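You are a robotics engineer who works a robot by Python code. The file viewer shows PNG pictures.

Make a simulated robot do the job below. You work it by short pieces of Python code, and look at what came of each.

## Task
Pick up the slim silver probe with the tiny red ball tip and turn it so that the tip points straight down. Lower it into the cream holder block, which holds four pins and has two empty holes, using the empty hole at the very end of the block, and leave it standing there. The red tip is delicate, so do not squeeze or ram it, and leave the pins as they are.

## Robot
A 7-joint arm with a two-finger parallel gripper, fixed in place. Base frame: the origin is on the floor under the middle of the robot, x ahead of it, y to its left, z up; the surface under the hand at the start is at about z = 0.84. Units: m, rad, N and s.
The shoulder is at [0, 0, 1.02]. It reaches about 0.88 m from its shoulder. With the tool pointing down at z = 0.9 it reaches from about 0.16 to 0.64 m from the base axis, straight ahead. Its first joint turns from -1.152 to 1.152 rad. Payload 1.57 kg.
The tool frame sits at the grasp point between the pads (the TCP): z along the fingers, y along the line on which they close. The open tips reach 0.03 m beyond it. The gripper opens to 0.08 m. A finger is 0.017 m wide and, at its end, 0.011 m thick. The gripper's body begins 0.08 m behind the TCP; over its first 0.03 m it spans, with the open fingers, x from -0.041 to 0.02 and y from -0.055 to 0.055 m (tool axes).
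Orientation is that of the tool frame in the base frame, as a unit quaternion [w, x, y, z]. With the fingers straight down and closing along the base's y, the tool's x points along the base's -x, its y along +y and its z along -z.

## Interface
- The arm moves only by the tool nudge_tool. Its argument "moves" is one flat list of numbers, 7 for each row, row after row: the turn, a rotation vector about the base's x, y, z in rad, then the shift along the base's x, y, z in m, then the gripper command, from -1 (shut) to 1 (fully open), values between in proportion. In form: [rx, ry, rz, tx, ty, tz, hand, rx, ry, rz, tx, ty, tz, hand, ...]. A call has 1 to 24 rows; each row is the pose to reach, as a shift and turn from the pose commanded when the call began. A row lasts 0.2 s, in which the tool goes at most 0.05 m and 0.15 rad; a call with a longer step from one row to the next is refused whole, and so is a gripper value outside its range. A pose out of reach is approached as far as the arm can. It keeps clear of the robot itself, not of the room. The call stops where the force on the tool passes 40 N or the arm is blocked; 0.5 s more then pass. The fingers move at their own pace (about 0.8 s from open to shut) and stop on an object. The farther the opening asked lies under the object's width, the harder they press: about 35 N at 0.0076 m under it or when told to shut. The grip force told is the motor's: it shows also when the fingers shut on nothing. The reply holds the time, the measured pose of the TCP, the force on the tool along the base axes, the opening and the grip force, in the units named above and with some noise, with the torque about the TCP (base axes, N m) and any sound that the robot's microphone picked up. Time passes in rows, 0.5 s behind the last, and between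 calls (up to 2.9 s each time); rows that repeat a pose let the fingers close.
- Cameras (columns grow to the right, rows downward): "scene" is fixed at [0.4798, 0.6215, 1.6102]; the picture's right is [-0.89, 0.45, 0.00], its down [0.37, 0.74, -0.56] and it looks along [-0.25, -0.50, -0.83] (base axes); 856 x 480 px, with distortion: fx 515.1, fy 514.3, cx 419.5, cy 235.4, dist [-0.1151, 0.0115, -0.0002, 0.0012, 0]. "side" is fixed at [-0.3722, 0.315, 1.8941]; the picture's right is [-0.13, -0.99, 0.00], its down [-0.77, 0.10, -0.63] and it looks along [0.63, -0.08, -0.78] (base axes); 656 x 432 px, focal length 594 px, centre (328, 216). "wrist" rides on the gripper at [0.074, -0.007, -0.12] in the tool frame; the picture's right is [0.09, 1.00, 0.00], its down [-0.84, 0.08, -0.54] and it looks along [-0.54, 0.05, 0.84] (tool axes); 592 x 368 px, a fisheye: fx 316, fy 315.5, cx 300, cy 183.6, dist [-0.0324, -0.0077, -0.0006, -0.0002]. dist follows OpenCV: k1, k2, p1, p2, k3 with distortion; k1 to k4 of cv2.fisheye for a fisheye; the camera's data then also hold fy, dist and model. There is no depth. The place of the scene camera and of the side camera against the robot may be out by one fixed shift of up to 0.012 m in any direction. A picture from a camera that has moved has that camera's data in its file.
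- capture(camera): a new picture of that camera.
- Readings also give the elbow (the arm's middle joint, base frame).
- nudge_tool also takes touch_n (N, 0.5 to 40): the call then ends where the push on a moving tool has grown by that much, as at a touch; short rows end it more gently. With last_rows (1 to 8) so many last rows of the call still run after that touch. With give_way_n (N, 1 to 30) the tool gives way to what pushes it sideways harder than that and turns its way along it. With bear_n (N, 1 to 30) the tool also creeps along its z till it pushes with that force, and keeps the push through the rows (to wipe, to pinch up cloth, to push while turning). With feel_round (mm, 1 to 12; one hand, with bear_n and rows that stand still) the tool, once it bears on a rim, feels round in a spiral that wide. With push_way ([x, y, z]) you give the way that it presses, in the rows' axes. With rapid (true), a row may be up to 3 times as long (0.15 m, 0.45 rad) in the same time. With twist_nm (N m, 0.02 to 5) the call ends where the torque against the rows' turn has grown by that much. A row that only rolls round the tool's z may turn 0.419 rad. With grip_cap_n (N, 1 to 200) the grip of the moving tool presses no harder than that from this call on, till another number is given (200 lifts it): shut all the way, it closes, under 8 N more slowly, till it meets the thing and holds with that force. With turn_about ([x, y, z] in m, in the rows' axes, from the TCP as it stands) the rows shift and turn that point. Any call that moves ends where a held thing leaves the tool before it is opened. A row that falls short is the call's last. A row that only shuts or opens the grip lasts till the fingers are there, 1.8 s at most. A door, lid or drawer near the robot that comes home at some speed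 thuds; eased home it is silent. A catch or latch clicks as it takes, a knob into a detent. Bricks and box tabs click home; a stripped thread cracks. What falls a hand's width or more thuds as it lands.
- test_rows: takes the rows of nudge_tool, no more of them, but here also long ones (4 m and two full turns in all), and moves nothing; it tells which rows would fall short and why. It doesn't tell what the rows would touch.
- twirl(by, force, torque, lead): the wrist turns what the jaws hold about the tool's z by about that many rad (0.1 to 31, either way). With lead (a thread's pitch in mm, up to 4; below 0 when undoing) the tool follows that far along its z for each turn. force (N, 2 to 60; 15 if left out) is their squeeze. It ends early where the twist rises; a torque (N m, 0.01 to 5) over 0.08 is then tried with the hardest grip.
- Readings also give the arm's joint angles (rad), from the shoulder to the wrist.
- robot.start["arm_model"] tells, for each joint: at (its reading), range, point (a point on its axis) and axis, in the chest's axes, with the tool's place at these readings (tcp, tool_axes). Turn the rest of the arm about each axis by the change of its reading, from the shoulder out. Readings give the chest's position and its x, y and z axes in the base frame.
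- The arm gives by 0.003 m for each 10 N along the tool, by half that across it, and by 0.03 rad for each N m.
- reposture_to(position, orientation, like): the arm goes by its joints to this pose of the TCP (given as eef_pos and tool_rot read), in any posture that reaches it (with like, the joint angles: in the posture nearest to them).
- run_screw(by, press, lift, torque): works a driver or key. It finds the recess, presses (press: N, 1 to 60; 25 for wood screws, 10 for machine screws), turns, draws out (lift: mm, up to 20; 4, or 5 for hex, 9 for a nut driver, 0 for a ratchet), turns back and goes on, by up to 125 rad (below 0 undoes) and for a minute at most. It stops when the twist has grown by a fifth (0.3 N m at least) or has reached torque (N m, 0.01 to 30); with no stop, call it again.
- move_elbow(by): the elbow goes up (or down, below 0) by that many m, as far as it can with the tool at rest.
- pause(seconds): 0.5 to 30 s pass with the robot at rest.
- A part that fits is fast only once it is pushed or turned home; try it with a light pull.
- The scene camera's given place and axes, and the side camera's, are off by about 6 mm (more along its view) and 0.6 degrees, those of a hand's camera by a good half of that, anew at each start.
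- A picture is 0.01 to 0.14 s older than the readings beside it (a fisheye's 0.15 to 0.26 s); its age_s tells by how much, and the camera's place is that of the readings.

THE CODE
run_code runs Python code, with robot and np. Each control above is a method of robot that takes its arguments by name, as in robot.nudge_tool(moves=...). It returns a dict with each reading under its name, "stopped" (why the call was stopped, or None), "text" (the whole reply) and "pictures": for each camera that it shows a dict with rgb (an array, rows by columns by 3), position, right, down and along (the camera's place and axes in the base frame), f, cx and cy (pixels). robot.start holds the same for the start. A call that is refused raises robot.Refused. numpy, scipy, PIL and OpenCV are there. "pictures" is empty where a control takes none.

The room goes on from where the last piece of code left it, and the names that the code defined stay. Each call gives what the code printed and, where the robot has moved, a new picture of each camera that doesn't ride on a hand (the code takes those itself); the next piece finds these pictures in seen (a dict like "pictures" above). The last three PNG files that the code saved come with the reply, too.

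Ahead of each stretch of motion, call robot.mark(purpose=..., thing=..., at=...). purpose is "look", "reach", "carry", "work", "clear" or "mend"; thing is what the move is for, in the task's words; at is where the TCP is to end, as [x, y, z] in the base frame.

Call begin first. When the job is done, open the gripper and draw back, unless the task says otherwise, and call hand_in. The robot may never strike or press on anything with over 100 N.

Request:
begin()

```text
The code runs in /workdir/runs/start0.
time_s: 0.0
eef_pos: [0.3008, 0.3408, 1.1542]
tool_rot: [-0.001, 0.0, 1.0, 0.0]
ft_force: [-1.1, 0.2, 0.0]
wrist_torque: [0.0, -0.02, -0.02]
gripper_width: 0.0802
grasp_force: 0.0
joint angles: [-0.848, 0.37, 0.019, 1.201, 0.0, 1.552, 0.848]
elbow: [0.1088, 0.1231, 1.3516]
chest position: [0.0001, -0.0002, 1.0194]
chest axes: [[1.0, 0.0, 0.0], [0.0, 1.0, 0.0], [0.0, 0.0, 1.0]]
at 0 s; pictures: scene, side
```

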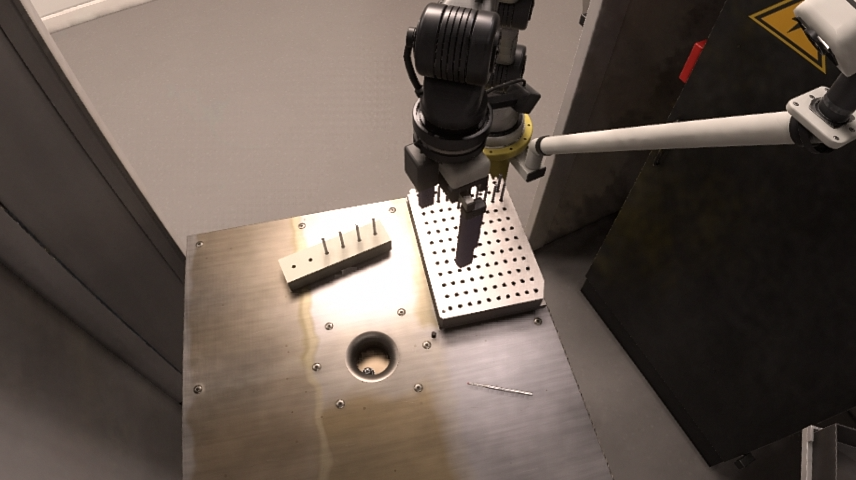

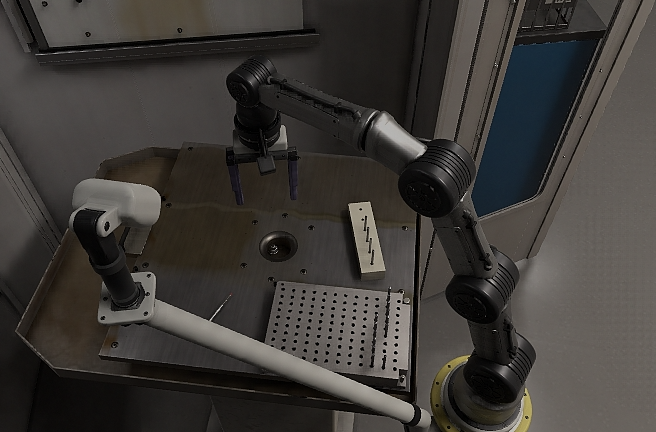

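```python
import cv2, os
from PIL import Image
print(robot.start.keys())
print(robot.start['arm_model'])
P=robot.start['pictures']
for k,v in P.items():
    print(k,{a:b for a,b in v.items() if a!='rgb'})
w=robot.capture(camera='wrist')
print(w['text'])
W=w['pictures']['wrist']
print({a:b for a,b in W.items() if a!='rgb'})
def crop(img,x0,y0,x1,y1,s,name,gain=1):
    c=img[y0:y1,x0:x1].astype(np.float32)*gain
    c=np.clip(c,0,255).astype(np.uint8)
    c=cv2.resize(c,None,fx=s,fy=s,interpolation=cv2.INTER_CUBIC)
    Image.fromarray(c).save(name)
crop(P['scene']['rgb'],260,190,420,310,7,'a.png')
crop(P['scene']['rgb'],440,350,560,420,9,'b.png')
crop(W['rgb'],0,0,592,368,2,'c.png')
```

```text
dict_keys(['stopped', 'text', 'time_s', 'eef_pos', 'tool_rot', 'ft_force', 'wrist_torque', 'gripper_width', 'grasp_force', 'joint angles', 'elbow', 'chest position', 'chest axes', 'pictures', 'arm_model'])
{'at': [-0.8484, 0.36984, 0.01972, 1.20079, 0.0, 1.55125, 0.8484], 'range': [[-1.11701, 1.11701], [-1.46608, 2.05949], [-0.45379, 1.65806], [0.03491, 2.56563], [-2.86234, 2.86234], [-2.00713, 2.00713], [-3.00197, 3.00197]], 'point': [[0.0, 0.0, -0.118], [0.0, 0.0, 0.0], [0.0442, 0.0501, 0.1723], [0.1081, 0.1227, 0.3324], [0.1699, 0.1928, 0.3592], [0.3004, 0.3409, 0.3554], [0.3004, 0.3409, 0.2894]], 'axis': [[0.0, 0.0, -1.0], [-0.7502, 0.6612, 0.0], [-0.7502, 0.6612, 0.0], [-0.7502, 0.6612, 0.0], [0.6611, 0.7501, -0.0195], [-0.7502, 0.6612, 0.0], [0.0, 0.0, -1.0]], 'slides': [False, False, False, False, False, False, False], 'tcp': [0.3004, 0.3409, 0.1344], 'tool_axes': [[-1.0, 0.0001, 0.0], [0.0001, 1.0, 0.0], [0.0, 0.0, -1.0]]}
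scene {'position': array([0.4798, 0.6215, 1.6102]), 'right': array([-0.8939,  0.4483,  0.    ]), 'down': array([ 0.3717,  0.7412, -0.559 ]), 'along': array([-0.2506, -0.4997, -0.8291]), 'f': 515.1, 'cx': 419.5, 'cy': 235.4, 'fy': 514.3, 'dist': array([-0.1151,  0.0115, -0.0002,  0.0012,  0.    ]), 'model': 'radial', 'age_s': 0.052}
wrist {'position': array([0.2257, 0.3328, 1.2757]), 'right': array([-9.060e-02,  9.959e-01, -5.000e-04]), 'down': array([0.8363, 0.0764, 0.5429]), 'along': array([ 0.5407,  0.0488, -0.8398]), 'f': 316.0, 'cx': 300.0, 'cy': 183.6, 'fy': 315.5, 'dist': array([-0.0324, -0.0077, -0.0006, -0.0002]), 'model': 'fisheye', 'age_s': 0.212}
side {'position': array([-0.3722,  0.315 ,  1.8941]), 'right': array([-0.1263, -0.992 ,  0.    ]), 'down': array([-0.7696,  0.098 , -0.6309]), 'along': array([ 0.6259, -0.0797, -0.7759]), 'f': 593.5, 'cx': 328.0, 'cy': 216.0, 'age_s': 0.088}
taken
{'position': array([0.2257, 0.3328, 1.2757]), 'right': array([-9.060e-02,  9.959e-01, -5.000e-04]), 'down': array([0.8363, 0.0764, 0.5429]), 'along': array([ 0.5407,  0.0488, -0.8398]), 'f': 316.0, 'cx': 300.0, 'cy': 183.6, 'fy': 315.5, 'dist': array([-0.0324, -0.0077, -0.0006, -0.0002]), 'model': 'fisheye', 'age_s': 0.212}
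at 0 s; pictures: a.png, b.png, c.png
```

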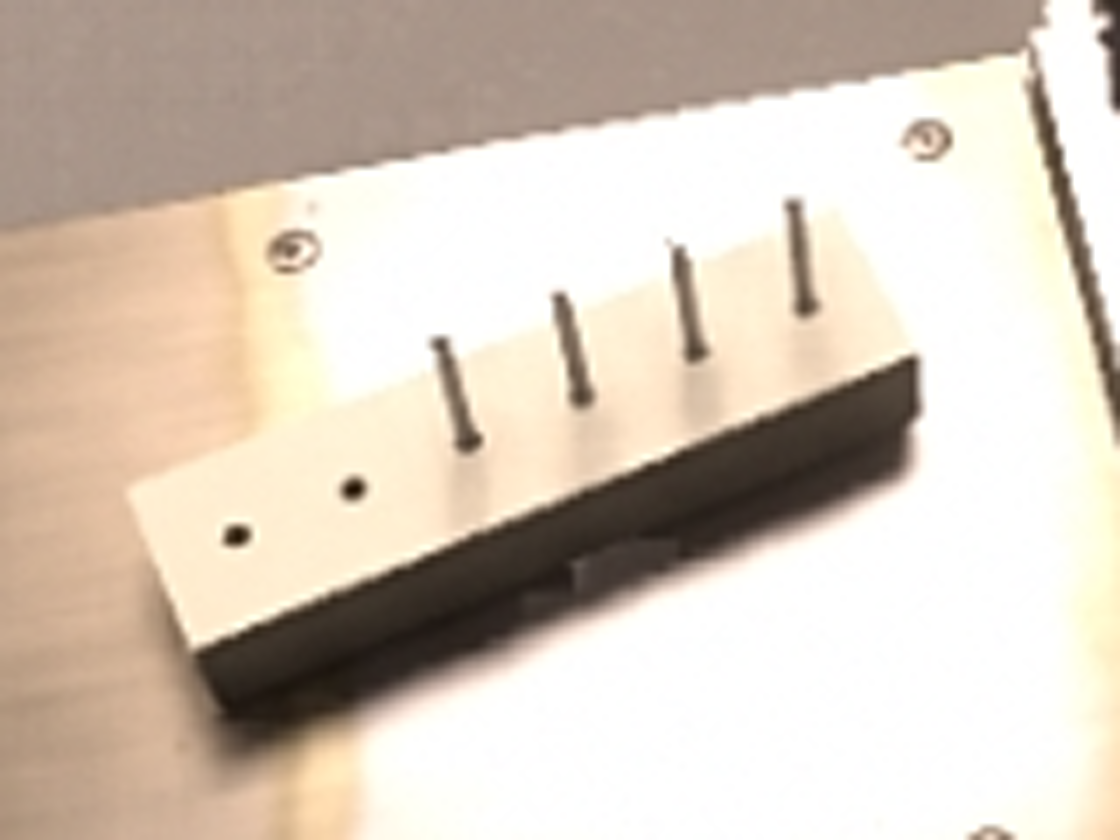

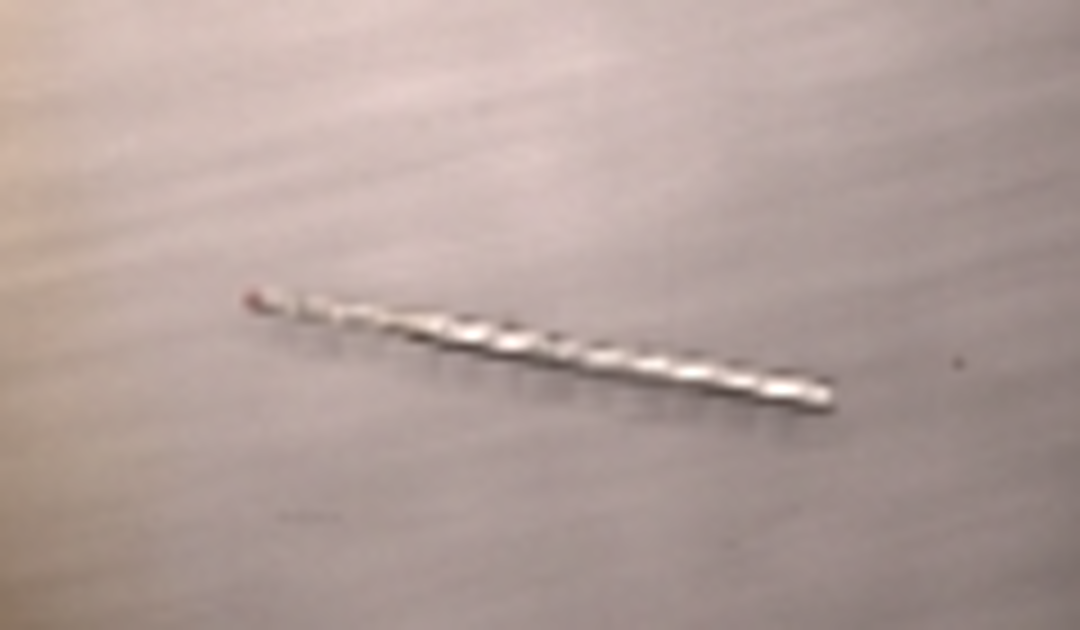

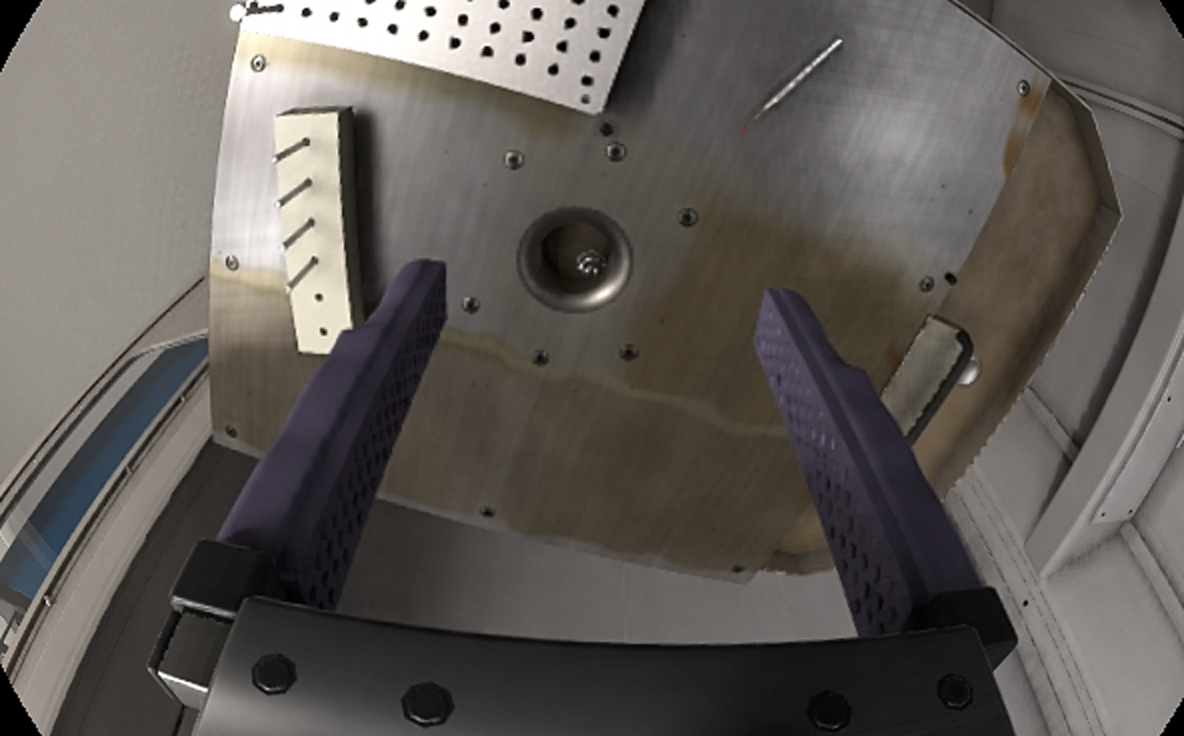

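```python
from scipy.spatial.transform import Rotation as Rot
from scipy.optimize import least_squares
def camR(c):
    R=np.array([c['right'],c['down'],c['along']]).T
    u,s,vt=np.linalg.svd(R); return u@vt
def Kof(c): return np.array([[c['f'],0,c['cx']],[0,c.get('fy',c['f']),c['cy']],[0,0,1.]])
def ray(c,uv):
    p=np.array(uv,float).reshape(1,1,2); K=Kof(c)
    m=c.get('model')
    if m=='fisheye': n=cv2.fisheye.undistortPoints(p,K,np.array(c['dist'],float))
    elif m=='radial': n=cv2.undistortPointsIter(p,K,np.array(c['dist'],float),None,None,(3,100,1e-9))
    else: n=cv2.undistortPoints(p,K,None)
    d=camR(c)@np.array([n[0,0,0],n[0,0,1],1.]); return d/np.linalg.norm(d)
def proj(c,X):
    X=np.atleast_2d(np.array(X,float)); q=(X-c['position'])@camR(c); K=Kof(c); m=c.get('model')
    if m=='fisheye':
        r=np.hypot(q[:,0],q[:,1]); th=np.arctan2(r,q[:,2]); k=c['dist']
        td=th*(1+k[0]*th**2+k[1]*th**4+k[2]*th**6+k[3]*th**8)
        s=td/np.maximum(r,1e-12)
        return np.c_[K[0,0]*q[:,0]*s+K[0,2],K[1,1]*q[:,1]*s+K[1,2]]
    o,_=cv2.projectPoints(q.reshape(-1,1,3),np.zeros(3),np.zeros(3),K,np.array(c['dist'],float) if m=='radial' else None)
    return o.reshape(-1,2)
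def onz(c,uv,z):
    d=ray(c,uv); return c['position']+d*(z-c['position'][2])/d[2]
def tri(obs):
    A=np.zeros((3,3));b=np.zeros(3)
    for c,uv in obs:
        d=ray(c,uv);M=np.eye(3)-np.outer(d,d);A+=M;b+=M@c['position']
    X=np.linalg.solve(A,b)
    return X,[np.round(proj(c,X)[0]-uv,1) for c,uv in obs]
def avg(cam,n=8):
    L=[robot.capture(camera=cam)['pictures'][cam] for _ in range(n)]
    c=dict(L[-1]); c['rgb']=np.mean([l['rgb'].astype(np.float32) for l in L],0); return c
S0=avg('scene');D0=avg('side');W0=avg('wrist')
def grid(img,x0,y0,x1,y1,s,name,gain=1,step=10,pts=None,gamma=1):
    c=img[y0:y1,x0:x1].astype(np.float32)*gain
    c=(255*(np.clip(c,0,255)/255)**gamma)
    c=cv2.resize(c,None,fx=s,fy=s,interpolation=cv2.INTER_CUBIC)
    c=np.ascontiguousarray(np.clip(c,0,255).astype(np.uint8))
    for x in range((x0//step+1)*step,x1,step):
        X=int((x-x0+.5)*s); cv2.line(c,(X,0),(X,8),(255,255,0),1); cv2.putText(c,str(x),(X-12,20),0,.4,(255,255,0),1)
    for y in range((y0//step+1)*step,y1,step):
        Y=int((y-y0+.5)*s); cv2.line(c,(0,Y),(8,Y),(255,255,0),1); cv2.putText(c,str(y),(10,Y+4),0,.4,(255,255,0),1)
    if pts is not None:
        for p in pts:
            cv2.drawMarker(c,(int(round((p[0]-x0+.5)*s-.5)),int(round((p[1]-y0+.5)*s-.5))),(0,255,0),cv2.MARKER_CROSS,9,1)
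    Image.fromarray(c).save(name)
grid(D0['rgb'],190,190,420,340,5,'a.png',gain=2)
grid(W0['rgb'],100,10,440,200,4,'b.png',gain=1.2,step=20)
grid(S0['rgb'],180,180,560,420,3,'c.png',step=20)
```

```text
at 0 s; pictures: a.png, b.png, c.png
```

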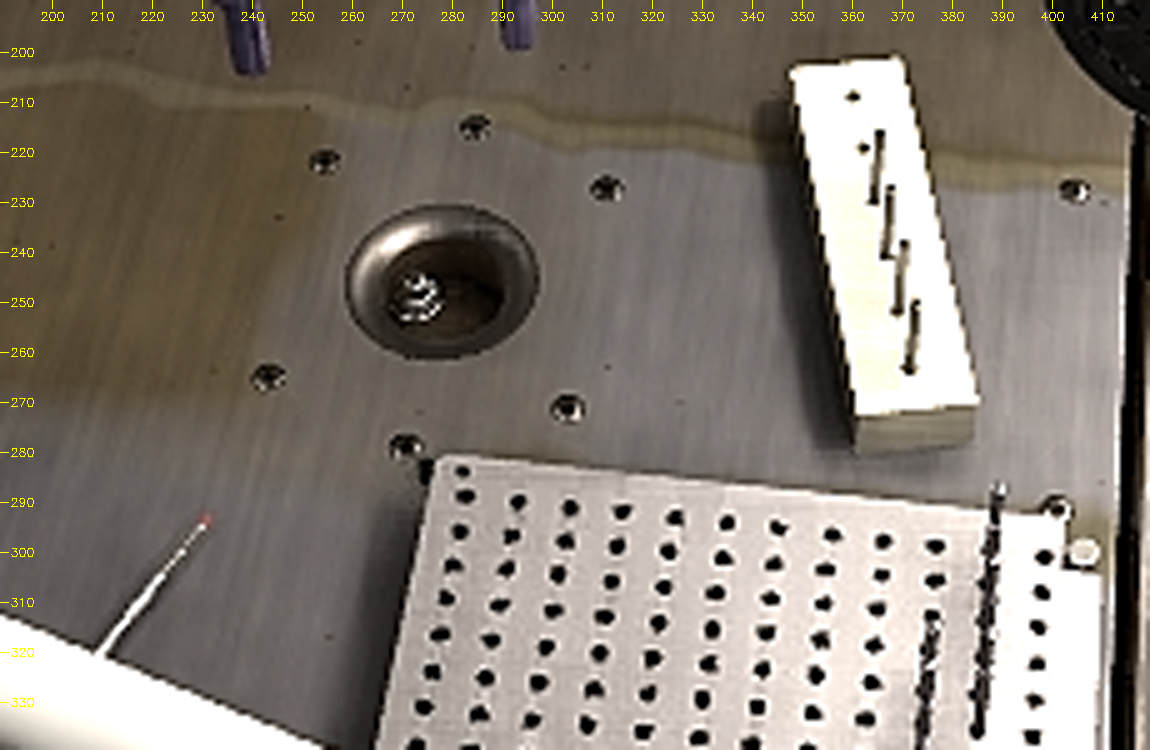

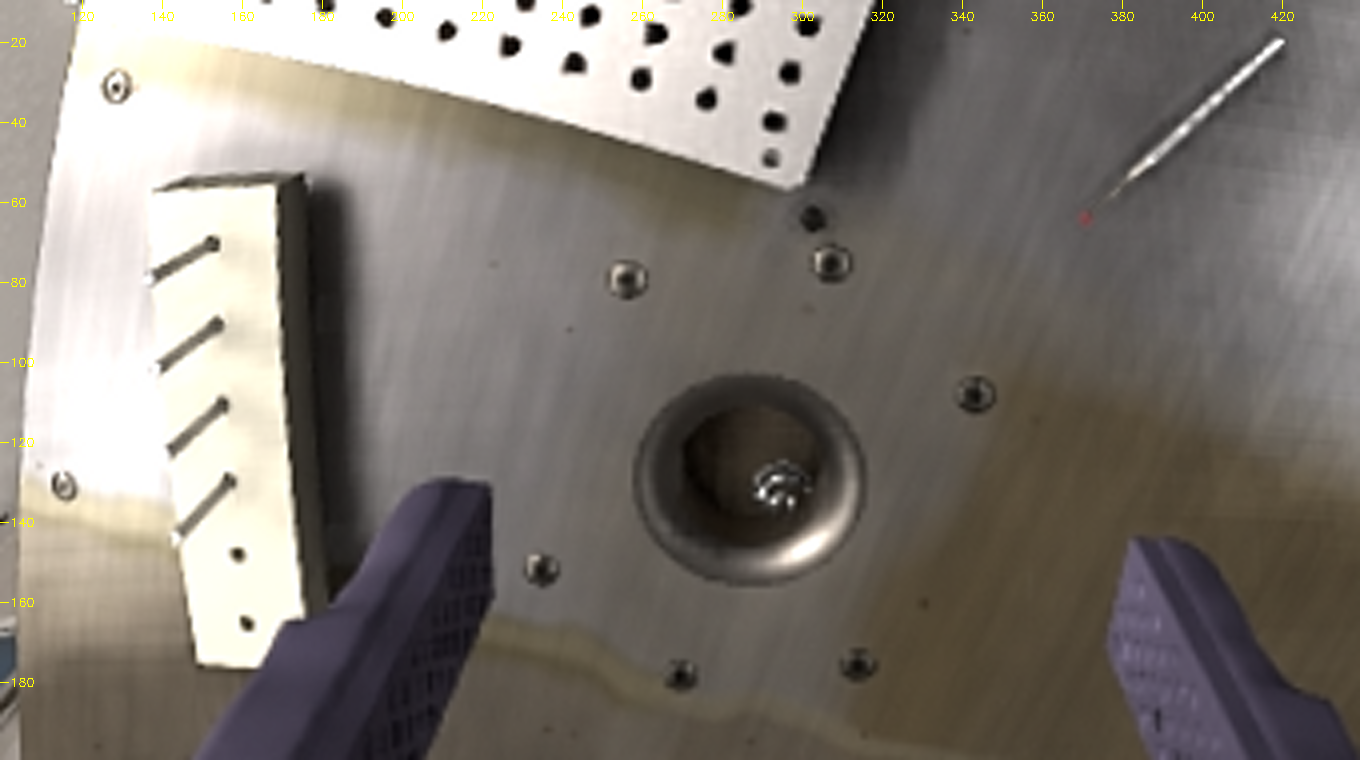

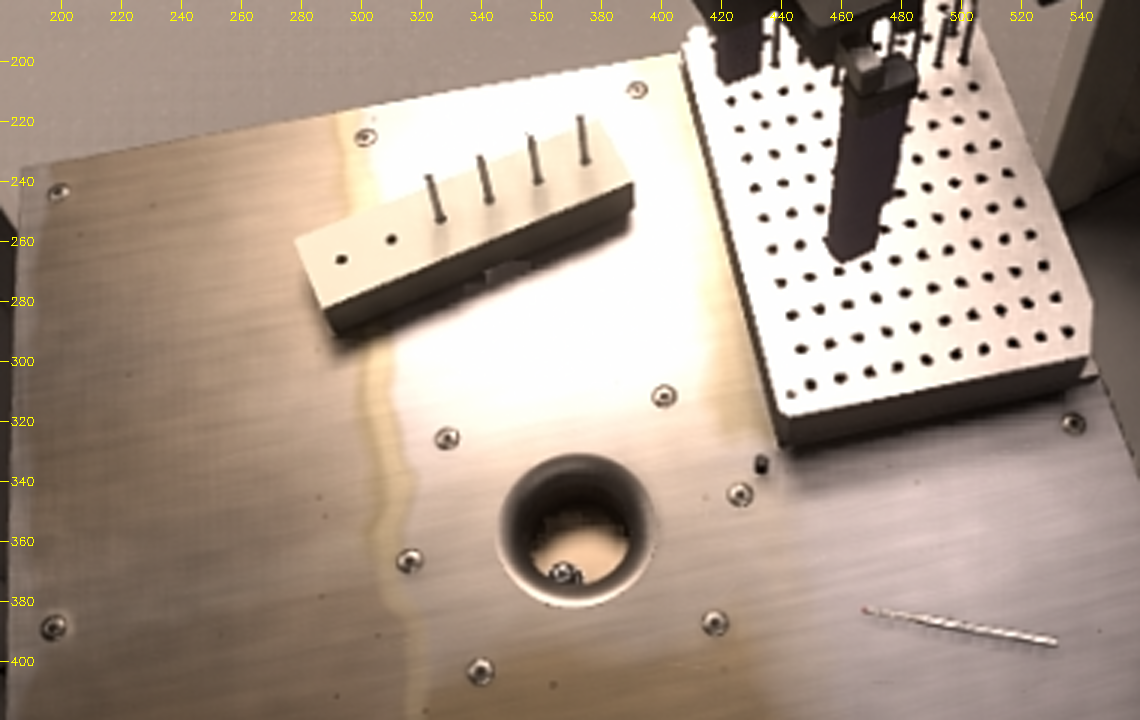

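```python
def px(P,x0,y0,s): return np.array([x0+(P[0]+.5)/s-.5,y0+(P[1]+.5)/s-.5])
oD={k:px(v,190,190,5) for k,v in dict(A=(325,161),B=(475,127),C=(606,188),D=(568,408),E=(405,446),F=(268,377),G=(1074,190),H=(1057,509),h1=(853,96),h2=(863,148),p4=(910,369),tip=(206,520),pl=(463,471),q=(466,496)).items()}
oW={k:px(v,100,10,4) for k,v in dict(A=(858,665),B=(681,676),C=(541,568),D=(627,279),E=(831,262),F=(975,394),G=(64,485),H=(116,86),h1=(247,623),h2=(238,554),p1=(229,481),p2=(222,404),p3=(217,324),p4=(212,243),tip=(1085,217),end=(1281,41),pl=(771,157),q=(773,121)).items()}
oS={k:px(v,180,180,3) for k,v in dict(A=(481,671),B=(410,560),C=(447,438),D=(664,396),E=(740,494),F=(715,623),G=(366,137),H=(637,90),h1=(341,259),h2=(391,239),p1=(440,219),p2=(489,200),p3=(538,181),p4=(585,161),tip=(865,610),end=(1056,642),pl=(791,394),q=(811,385)).items()}
for k in oS:
    obs=[(c,o[k]) for c,o in ((S0,oS),(W0,oW),(D0,oD)) if k in o]
    X,r=tri(obs); print(k,X.round(4),r)
def adj(c,p):
    c=dict(c); R=Rot.from_rotvec(p[3:6]).as_matrix()@camR(c)
    c['position']=c['position']+p[:3]; c['right'],c['down'],c['along']=R.T; return c
names=list(oS)
X0=np.array([tri([(c,o[k]) for c,o in ((S0,oS),(W0,oW),(D0,oD)) if k in o])[0] for k in names])
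def res(x):
    r=[];X=x[18:].reshape(-1,3)
    for i,(c,o,sp,sr) in enumerate(((S0,oS,.006,.007),(W0,oW,.002,.004),(D0,oD,.006,.007))):
        p=x[6*i:6*i+6]; cc=adj(c,p)
        idx=[j for j,k in enumerate(names) if k in o]
        r.append(((proj(cc,X[idx])-np.array([o[names[j]] for j in idx]))/.3).ravel())
        r.append(p[:3]/sp); r.append(p[3:]/sr)
    return np.concatenate(r)
s=least_squares(res,np.r_[np.zeros(18),X0.ravel()])
print(s.cost,s.x[:18].reshape(3,6).round(4))
XB=dict(zip(names,s.x[18:].reshape(-1,3)))
for k in XB: print(k,XB[k].round(4))
print(np.linalg.norm(XB['tip']-XB['end']))
```

```text
A [0.4891 0.3763 0.8364] [array([0.9, 1. ]), array([-2.1, -1.4]), array([-0.9, -1.2])]
B [0.5008 0.3057 0.8359] [array([0.6, 1. ]), array([-1.4, -1.6]), array([-0.4, -1.3])]
C [0.4578 0.2485 0.8339] [array([0.6, 0.9]), array([-0.8, -0.8]), array([ 0.1, -0.8])]
D [0.34   0.2781 0.8329] [array([1.1, 0.9]), array([-1.5,  0.4]), array([-0.1, -0.2])]
E [0.3283 0.3492 0.8348] [array([1.6, 0.9]), array([-2.2,  0.7]), array([-0.4, -0.2])]
F [0.3717 0.4062 0.8353] [array([1.6, 0.9]), array([-2.5, -0.1]), array([-0.7, -0.6])]
G [0.4295 0.0362 0.8348] [array([ 0.5, -0.2]), array([ 1.4, -0.6]), array([ 0.9, -1. ])]
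H [0.263  0.0785 0.8338] [array([ 1.2, -0.3]), array([1. , 1.2]), array([ 1. , -0.2])]
h1 [0.4732 0.133  0.8646] [array([0.2, 0.3]), array([ 0.6, -1.4]), array([ 0.4, -1.2])]
h2 [0.4429 0.133  0.864 ] [array([0.3, 0.3]), array([ 0.7, -1.1]), array([ 0.6, -1.1])]
p1 [0.4133 0.132  0.8643] [array([-0.1, -0.1]), array([ 0.2, -0.1])]
p2 [0.3829 0.1309 0.8617] [array([-0.1, -0.1]), array([ 0.1, -0.1])]
p3 [0.352  0.1304 0.8597] [array([-0., -0.]), array([ 0., -0.])]
p4 [0.3212 0.1327 0.8628] [array([0.8, 0.1]), array([0.6, 0.6]), array([ 0.7, -0.3])]
tip [0.3001 0.4349 0.8385] [array([2. , 0.3]), array([-3.1,  0.7]), array([-1.1, -0.3])]
end [0.2233 0.4951 0.8465] [array([ 2.9, -0.1]), array([-1.9,  2. ])]
pl [0.2865 0.3255 0.8745] [array([1.7, 0.7]), array([-2.4,  1.3]), array([-0.4, -0. ])]
q [0.2746 0.3252 0.8742] [array([1.6, 0.6]), array([-2.3,  1.3]), array([-0.4,  0. ])]
5.179109041586836 [[-0.0066  0.0006  0.0031 -0.0016  0.0034 -0.0015]
 [ 0.0008 -0.0004 -0.0004  0.0012  0.0022 -0.0002]
 [-0.0007  0.0031  0.0001 -0.0005 -0.0054  0.0019]]
A [0.4801 0.378  0.8537]
B [0.491  0.3093 0.8544]
C [0.4486 0.2536 0.8532]
D [0.3339 0.2826 0.8526]
E [0.3228 0.3516 0.8529]
F [0.3656 0.4072 0.8523]
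G [0.4214 0.0467 0.8537]
H [0.2591 0.0877 0.8524]
h1 [0.4637 0.1413 0.8831]
h2 [0.4341 0.1414 0.8828]
p1 [0.4047 0.141  0.8824]
p2 [0.3751 0.1409 0.8814]
p3 [0.3451 0.1414 0.8813]
p4 [0.3156 0.1412 0.8816]
tip [0.2957 0.4354 0.8543]
end [0.2197 0.4939 0.8561]
pl [0.2821 0.3285 0.8919]
q [0.2705 0.3282 0.8915]
0.09595431338816349
at 0 s; pictures: none, as the robot has not moved
```

```python
Sa=adj(S0,s.x[0:6]);Wa=adj(W0,s.x[6:12]);Da=adj(D0,s.x[12:18])
for n,a,b in (('pole base',(540,146),(420,414)),('bracket',(825,115),(127,298)),('head',(830,20),(115,203))):
    print(n,tri([(Sa,a),(Da,b)]))
for uv in ((188,235),(408,196),(182,479),(610,479),(545,308)): print(uv,onz(Sa,uv,.85).round(3))
grid(S0['rgb'],0,0,856,480,1.6,'a.png',step=50,gamma=.7)
grid(D0['rgb'],0,0,656,432,2,'b.png',step=50,gamma=.6)
R0=Rot.from_quat([0,1,0,0]).as_matrix()
p0=np.array(robot.start['eef_pos'])
u=XB['tip']-XB['end'];u[2]=0;u/=np.linalg.norm(u);yaw=np.arctan2(u[1],u[0]);print(u,yaw)
for L in (.06,.07,.08,.085,.09):
    g=XB['tip']-L*u; g[2]=.875
    r=robot.test_rows(moves=[0,0,yaw,*(g-p0),0])
    print(L,g.round(3),np.arctan2(g[1],g[0]).round(3),r['text'])
```

```text
pole base (array([-0.02567022,  0.12426607,  0.92685926]), [array([-1.5, -1.3]), array([-1.7,  1.3])])
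bracket (array([0.00216992, 0.49538248, 1.32529255]), [array([1.8, 0.8]), array([ 1.5, -0.5])])
head (array([0.05948583, 0.48015088, 1.42342113]), [array([12.1,  5.7]), array([ 8.8, -3. ])])
(188, 235) [ 0.618 -0.031  0.85 ]
(408, 196) [0.218 0.07  0.85 ]
(182, 479) [0.726 0.382 0.85 ]
(610, 479) [0.186 0.649 0.85 ]
(545, 308) [0.119 0.382 0.85 ]
[ 0.79225175 -0.61019436  0.        ] -0.6563058945614884
0.06 [0.248 0.472 0.875] 1.087 every row is in reach
0.07 [0.24  0.478 0.875] 1.105 every row is in reach
0.08 [0.232 0.484 0.875] 1.123 would fall short: row 1 (row 1: joint 1 at its end (1 is at the shoulder); short by 0.018 m and 0.035 rad; no clear posture reaches the last pose from here; it does with the tool turned by [-0.209, 0.157, 0.0] rad about the base axes)
0.085 [0.228 0.487 0.875] 1.132 would fall short: row 1 (row 1: joint 1 at its end (1 is at the shoulder); short by 0.031 m and 0.07 rad; no clear posture reaches the last pose from here; it does with the tool turned by [-0.209, 0.157, 0.0] rad about the base axes)
0.09 [0.224 0.49  0.875] 1.141 would fall short: row 1 (row 1: joint 1 at its end (1 is at the shoulder); short by 0.041 m and 0.087 rad; no clear posture reaches the last pose from here; it does with the tool turned by [-0.035, 0.262, 0.0] rad about the base axes)
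at 0 s; pictures: scene, side, a.png, b.png
```

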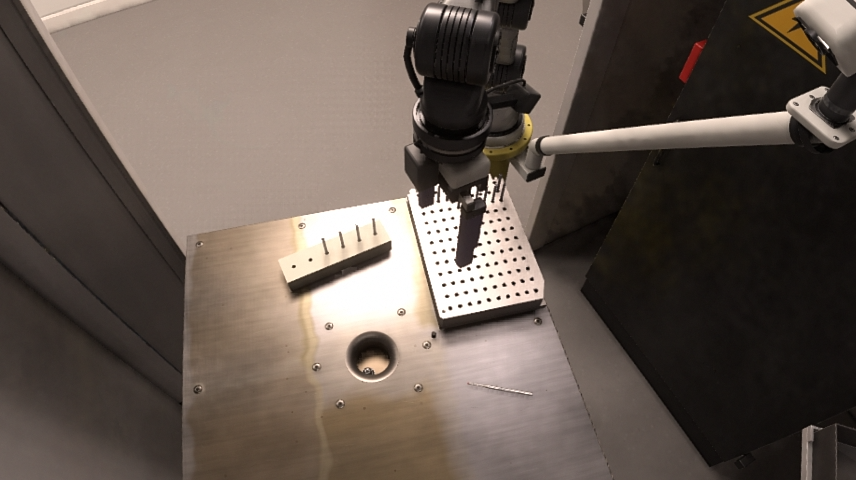

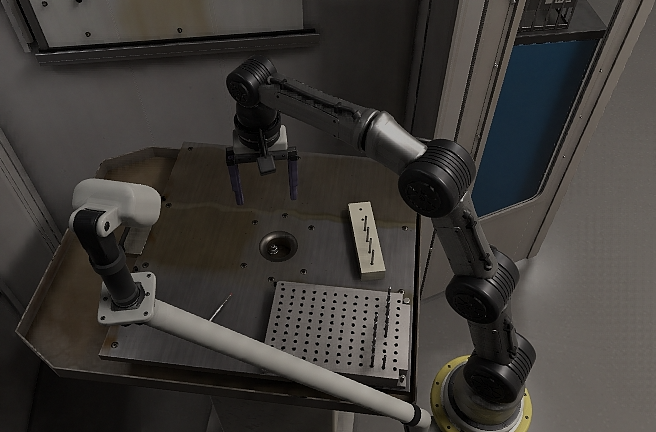

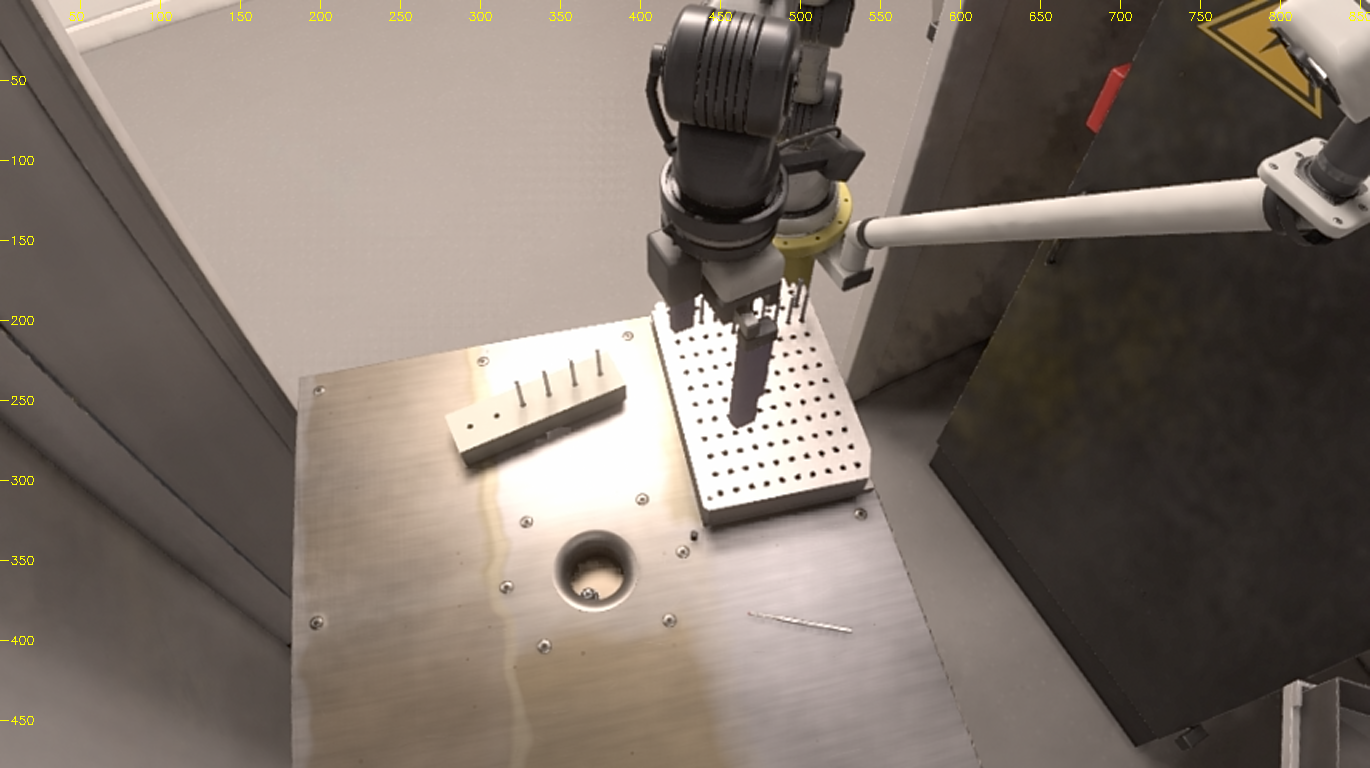

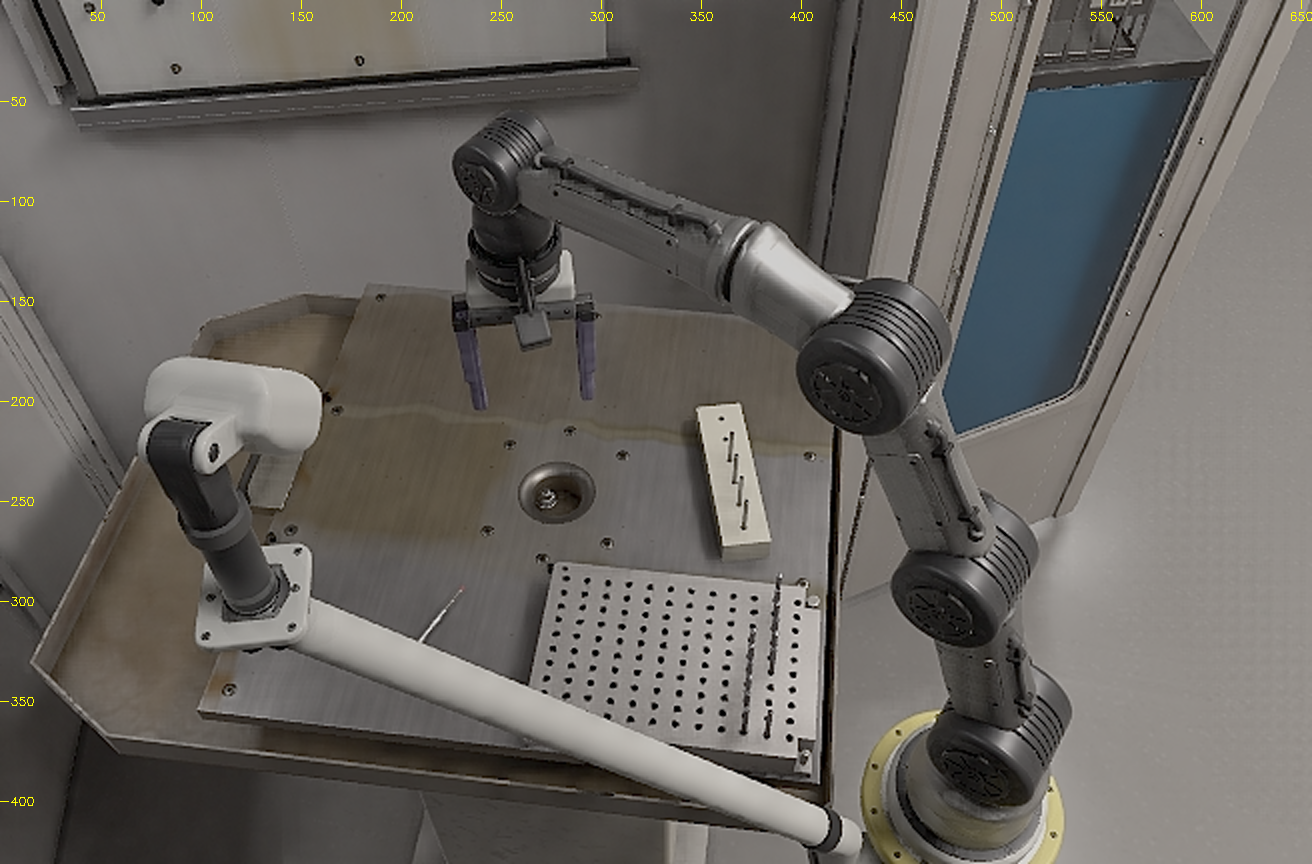

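```python
AM=robot.start['arm_model']; CH=np.array([0,0,1.0194])
qa=np.array(AM['at']);PT=np.array(AM['point']);AX=np.array(AM['axis']);AX/=np.linalg.norm(AX,axis=1)[:,None];RG=np.array(AM['range'])
def fk(q,full=False):
    R=np.eye(3);t=np.zeros(3);pts=[]
    for i in range(7):
        pts.append(R@PT[i]+t+CH)
        Ri=Rot.from_rotvec(AX[i]*(q[i]-qa[i])).as_matrix()
        t=t+R@(PT[i]-Ri@PT[i]);R=R@Ri
    p=R@np.array(AM['tcp'])+t+CH; Rt=R@np.array(AM['tool_axes']).T
    return (p,Rt,np.array(pts)) if full else (p,Rt)
def ik(p,R,q0):
    def f(q):
        a,b=fk(q); return np.r_[(a-p)*10,Rot.from_matrix(b@R.T).as_rotvec(),.003*(q-q0)]
    r=least_squares(f,np.clip(q0,RG[:,0]+1e-4,RG[:,1]-1e-4),bounds=(RG[:,0],RG[:,1])); return r.x,np.linalg.norm(r.fun[:6])
Rg=Rot.from_rotvec([0,0,yaw]).as_matrix()@R0
g=XB['tip']-.068*u; g[2]=.88
qg,e=ik(g,Rg,qa);print(qg.round(2),e)
def Rins(az):
    z=np.array([np.cos(az),np.sin(az),0]);x=np.array([0,0,1.]);return np.array([x,np.cross(z,x),z]).T
for azd in (40,50,60,70,80,90,100,110):
    Ri=Rins(np.radians(azd)); pi=np.array([.464,.141,.925])-.028*Ri[:,2]
    q=qg.copy();rv=Rot.from_matrix(Ri@Rg.T).as_rotvec();pa=g+[0,0,.1];pb=pi+[0,0,.07];mx=0
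    for t in np.linspace(0,1,25):
        q,e=ik(pa+(pb-pa)*t,Rot.from_rotvec(rv*t).as_matrix()@Rg,q);mx=max(mx,e)
    q,e=ik(pi,Ri,q)
    print(azd,np.linalg.norm(rv).round(2),q.round(2),round(e,4),round(mx,4),fk(q,True)[2][[3,4,5]].round(3).tolist())
    print('   ',robot.test_rows(moves=[0,0,yaw,*(pa-p0),0,*Rot.from_matrix(Ri@R0.T).as_rotvec(),*(pb-p0),0,*Rot.from_matrix(Ri@R0.T).as_rotvec(),*(pi-p0),0])['text'])
```

```text
[-1.1   0.67  0.28  1.24  0.    0.95  1.76] 1.5505410950467447e-05
40 2.22 [ 0.07 -0.17  1.64  1.36  2.35  1.34  0.22] 0.0 0.0 [[0.156, -0.011, 1.192], [0.212, -0.015, 1.113], [0.273, -0.019, 0.925]]
    every row is in reach
50 2.12 [0.16 0.13 1.31 1.47 2.09 1.45 0.21] 0.0 0.0 [[0.207, -0.034, 1.2], [0.257, -0.042, 1.117], [0.304, -0.05, 0.925]]
    every row is in reach
60 2.02 [0.22 0.34 1.05 1.5  1.87 1.5  0.24] 0.0 0.0 [[0.242, -0.053, 1.199], [0.292, -0.064, 1.116], [0.339, -0.075, 0.925]]
    every row is in reach
70 1.93 [0.24 0.5  0.85 1.48 1.67 1.54 0.3 ] 0.0 0.0 [[0.267, -0.066, 1.193], [0.321, -0.079, 1.113], [0.379, -0.093, 0.925]]
    every row is in reach
80 1.84 [0.24 0.64 0.69 1.42 1.51 1.6  0.39] 0.0 0.0 [[0.288, -0.071, 1.183], [0.348, -0.086, 1.108], [0.421, -0.104, 0.925]]
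    every row is in reach
90 1.77 [0.23 0.77 0.56 1.32 1.37 1.68 0.48] 0.0 0.0 [[0.307, -0.071, 1.168], [0.374, -0.087, 1.099], [0.464, -0.108, 0.925]]
    every row is in reach
100 1.7 [0.2  0.9  0.44 1.2  1.25 1.78 0.56] 0.0 0.0 [[0.324, -0.067, 1.149], [0.398, -0.082, 1.088], [0.507, -0.104, 0.925]]
    every row is in reach
110 1.65 [0.17 1.03 0.34 1.06 1.17 1.9  0.65] 0.0 0.0 [[0.34, -0.058, 1.125], [0.421, -0.071, 1.074], [0.549, -0.093, 0.925]]
    every row is in reach
at 0 s; pictures: scene, side
```

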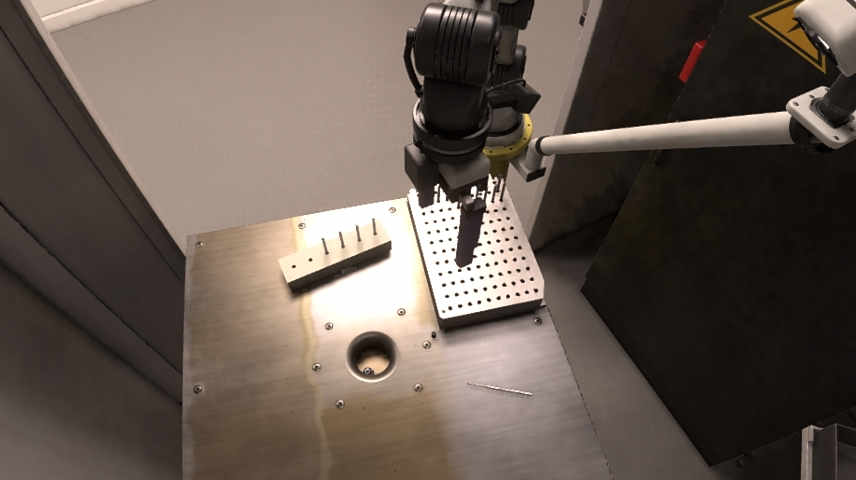

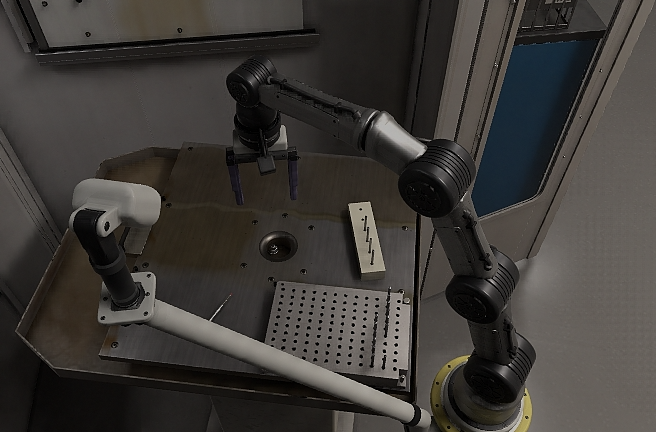

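```python
def q2R(q): return Rot.from_quat([q[1],q[2],q[3],q[0]]).as_matrix()
class St: pass
st=St(); st.p=p0.copy(); st.R=R0.copy(); st.h=1.0; st.log=[]
def hand(wd): return float(np.clip(2*wd/.08-1,-1,1))
def send(poses,**kw):
    rows=[]
    for p,R,h in poses: rows+=[*Rot.from_matrix(R@st.R.T).as_rotvec(),*(p-st.p),h]
    r=robot.nudge_tool(moves=[float(x) for x in rows],**kw)
    if r['stopped'] is None: st.p,st.R=poses[-1][0].copy(),poses[-1][1].copy()
    else: st.p,st.R=np.array(r['eef_pos']),q2R(r['tool_rot'])
    st.h=poses[-1][2]; st.r=r; st.log.append(r); print(r['text']); return r
def line(p,R=None,h=None,n=8,ease=True):
    R=st.R if R is None else R; h=st.h if h is None else h
    rv=Rot.from_matrix(R@st.R.T).as_rotvec(); out=[]
    for i in range(1,n+1):
        t=i/n; t=t*t*(3-2*t) if ease else t
        out.append((st.p+(np.array(p)-st.p)*t,Rot.from_rotvec(rv*t).as_matrix()@st.R,st.h+(h-st.h)*t))
    return out
g=XB['tip']-.066*u
robot.mark(purpose='reach',thing='silver probe',at=[float(g[0]),float(g[1]),0.88])
r=send(line([g[0],g[1],.935],Rg,hand(.03),n=10))
W1=avg('wrist');S1=avg('scene');D1=avg('side')
print({a:b for a,b in W1.items() if a!='rgb'})
grid(W1['rgb'],0,0,592,368,2.2,'a.png',step=50,pts=proj(W1,[XB[k] for k in ('tip','end','E','F','D','A','pl')]))
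```

```text
time_s: 2.7
eef_pos: [0.2432, 0.4748, 0.9364]
tool_rot: [0.0, 0.323, 0.946, -0.002]
ft_force: [-0.1, -0.4, -0.4]
wrist_torque: [0.0, -0.02, 0.0]
gripper_width: 0.03
grasp_force: 0.1
joint angles: [-1.1, 0.627, 0.218, 1.227, -0.003, 1.072, 1.758]
elbow: [0.1207, 0.2371, 1.2727]
joints allow a turn about the tool's z of: [1.222, -4.712]
chest position: [0.0001, -0.0002, 1.0194]
chest axes: [[1.0, 0.0, 0.0], [0.0, 1.0, 0.0], [0.0, 0.0, 1.0]]
{'position': array([0.1809, 0.5144, 1.0577]), 'right': array([ 0.5348,  0.845 , -0.003 ]), 'down': array([ 0.7096, -0.4472,  0.5444]), 'along': array([ 0.4587, -0.2933, -0.8388]), 'f': 316.0, 'cx': 300.0, 'cy': 183.6, 'fy': 315.5, 'dist': array([-0.0324, -0.0077, -0.0006, -0.0002]), 'model': 'fisheye', 'age_s': 0.181}
at 3 s; pictures: scene, side, a.png
```

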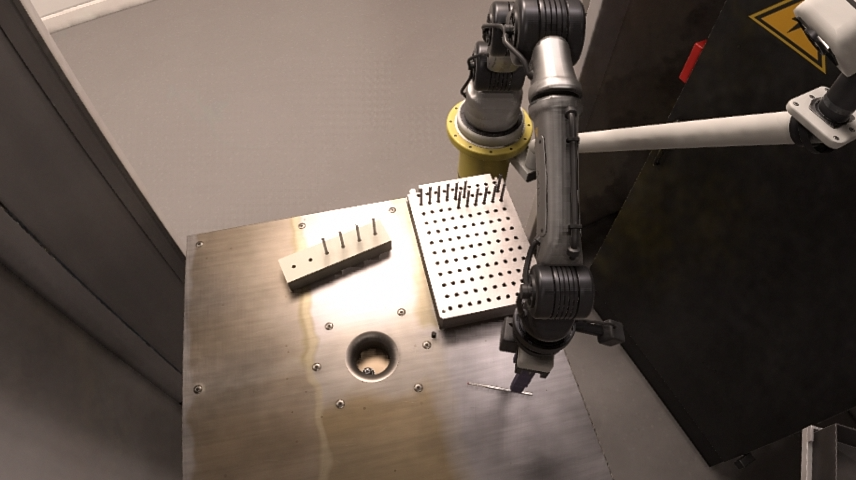

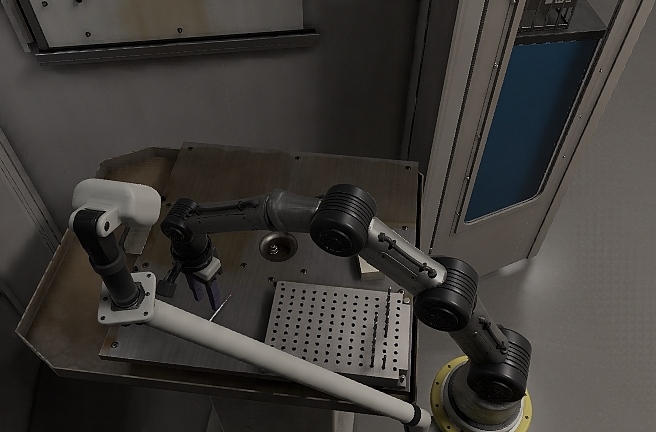

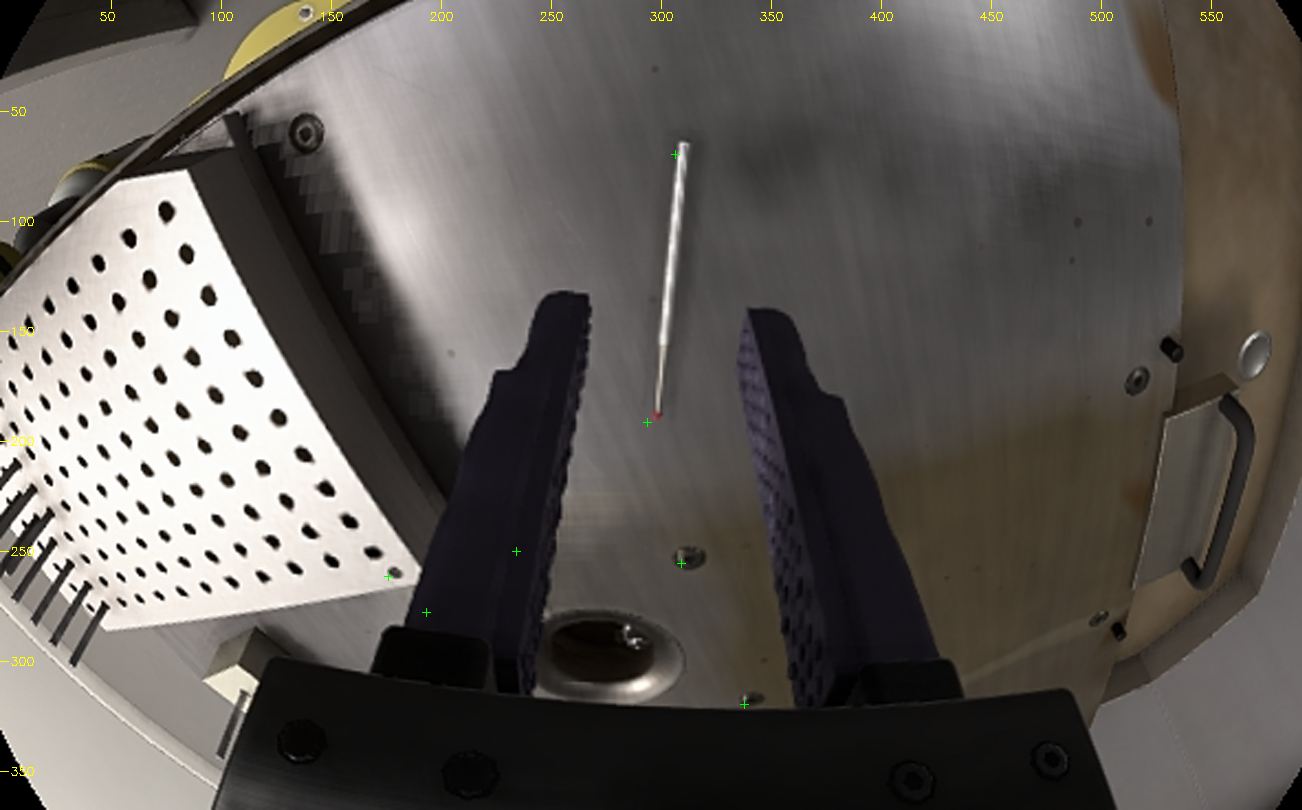

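```python
grid(W1['rgb'],250,50,360,200,7,'a.png',gain=1.2)
grid(W0['rgb'],350,0,560,200,5,'b.png',gain=1.3)
grid(W1['rgb'],480,130,592,310,6,'c.png',gain=1.3)
```

```text
at 3 s; pictures: a.png, b.png, c.png
```

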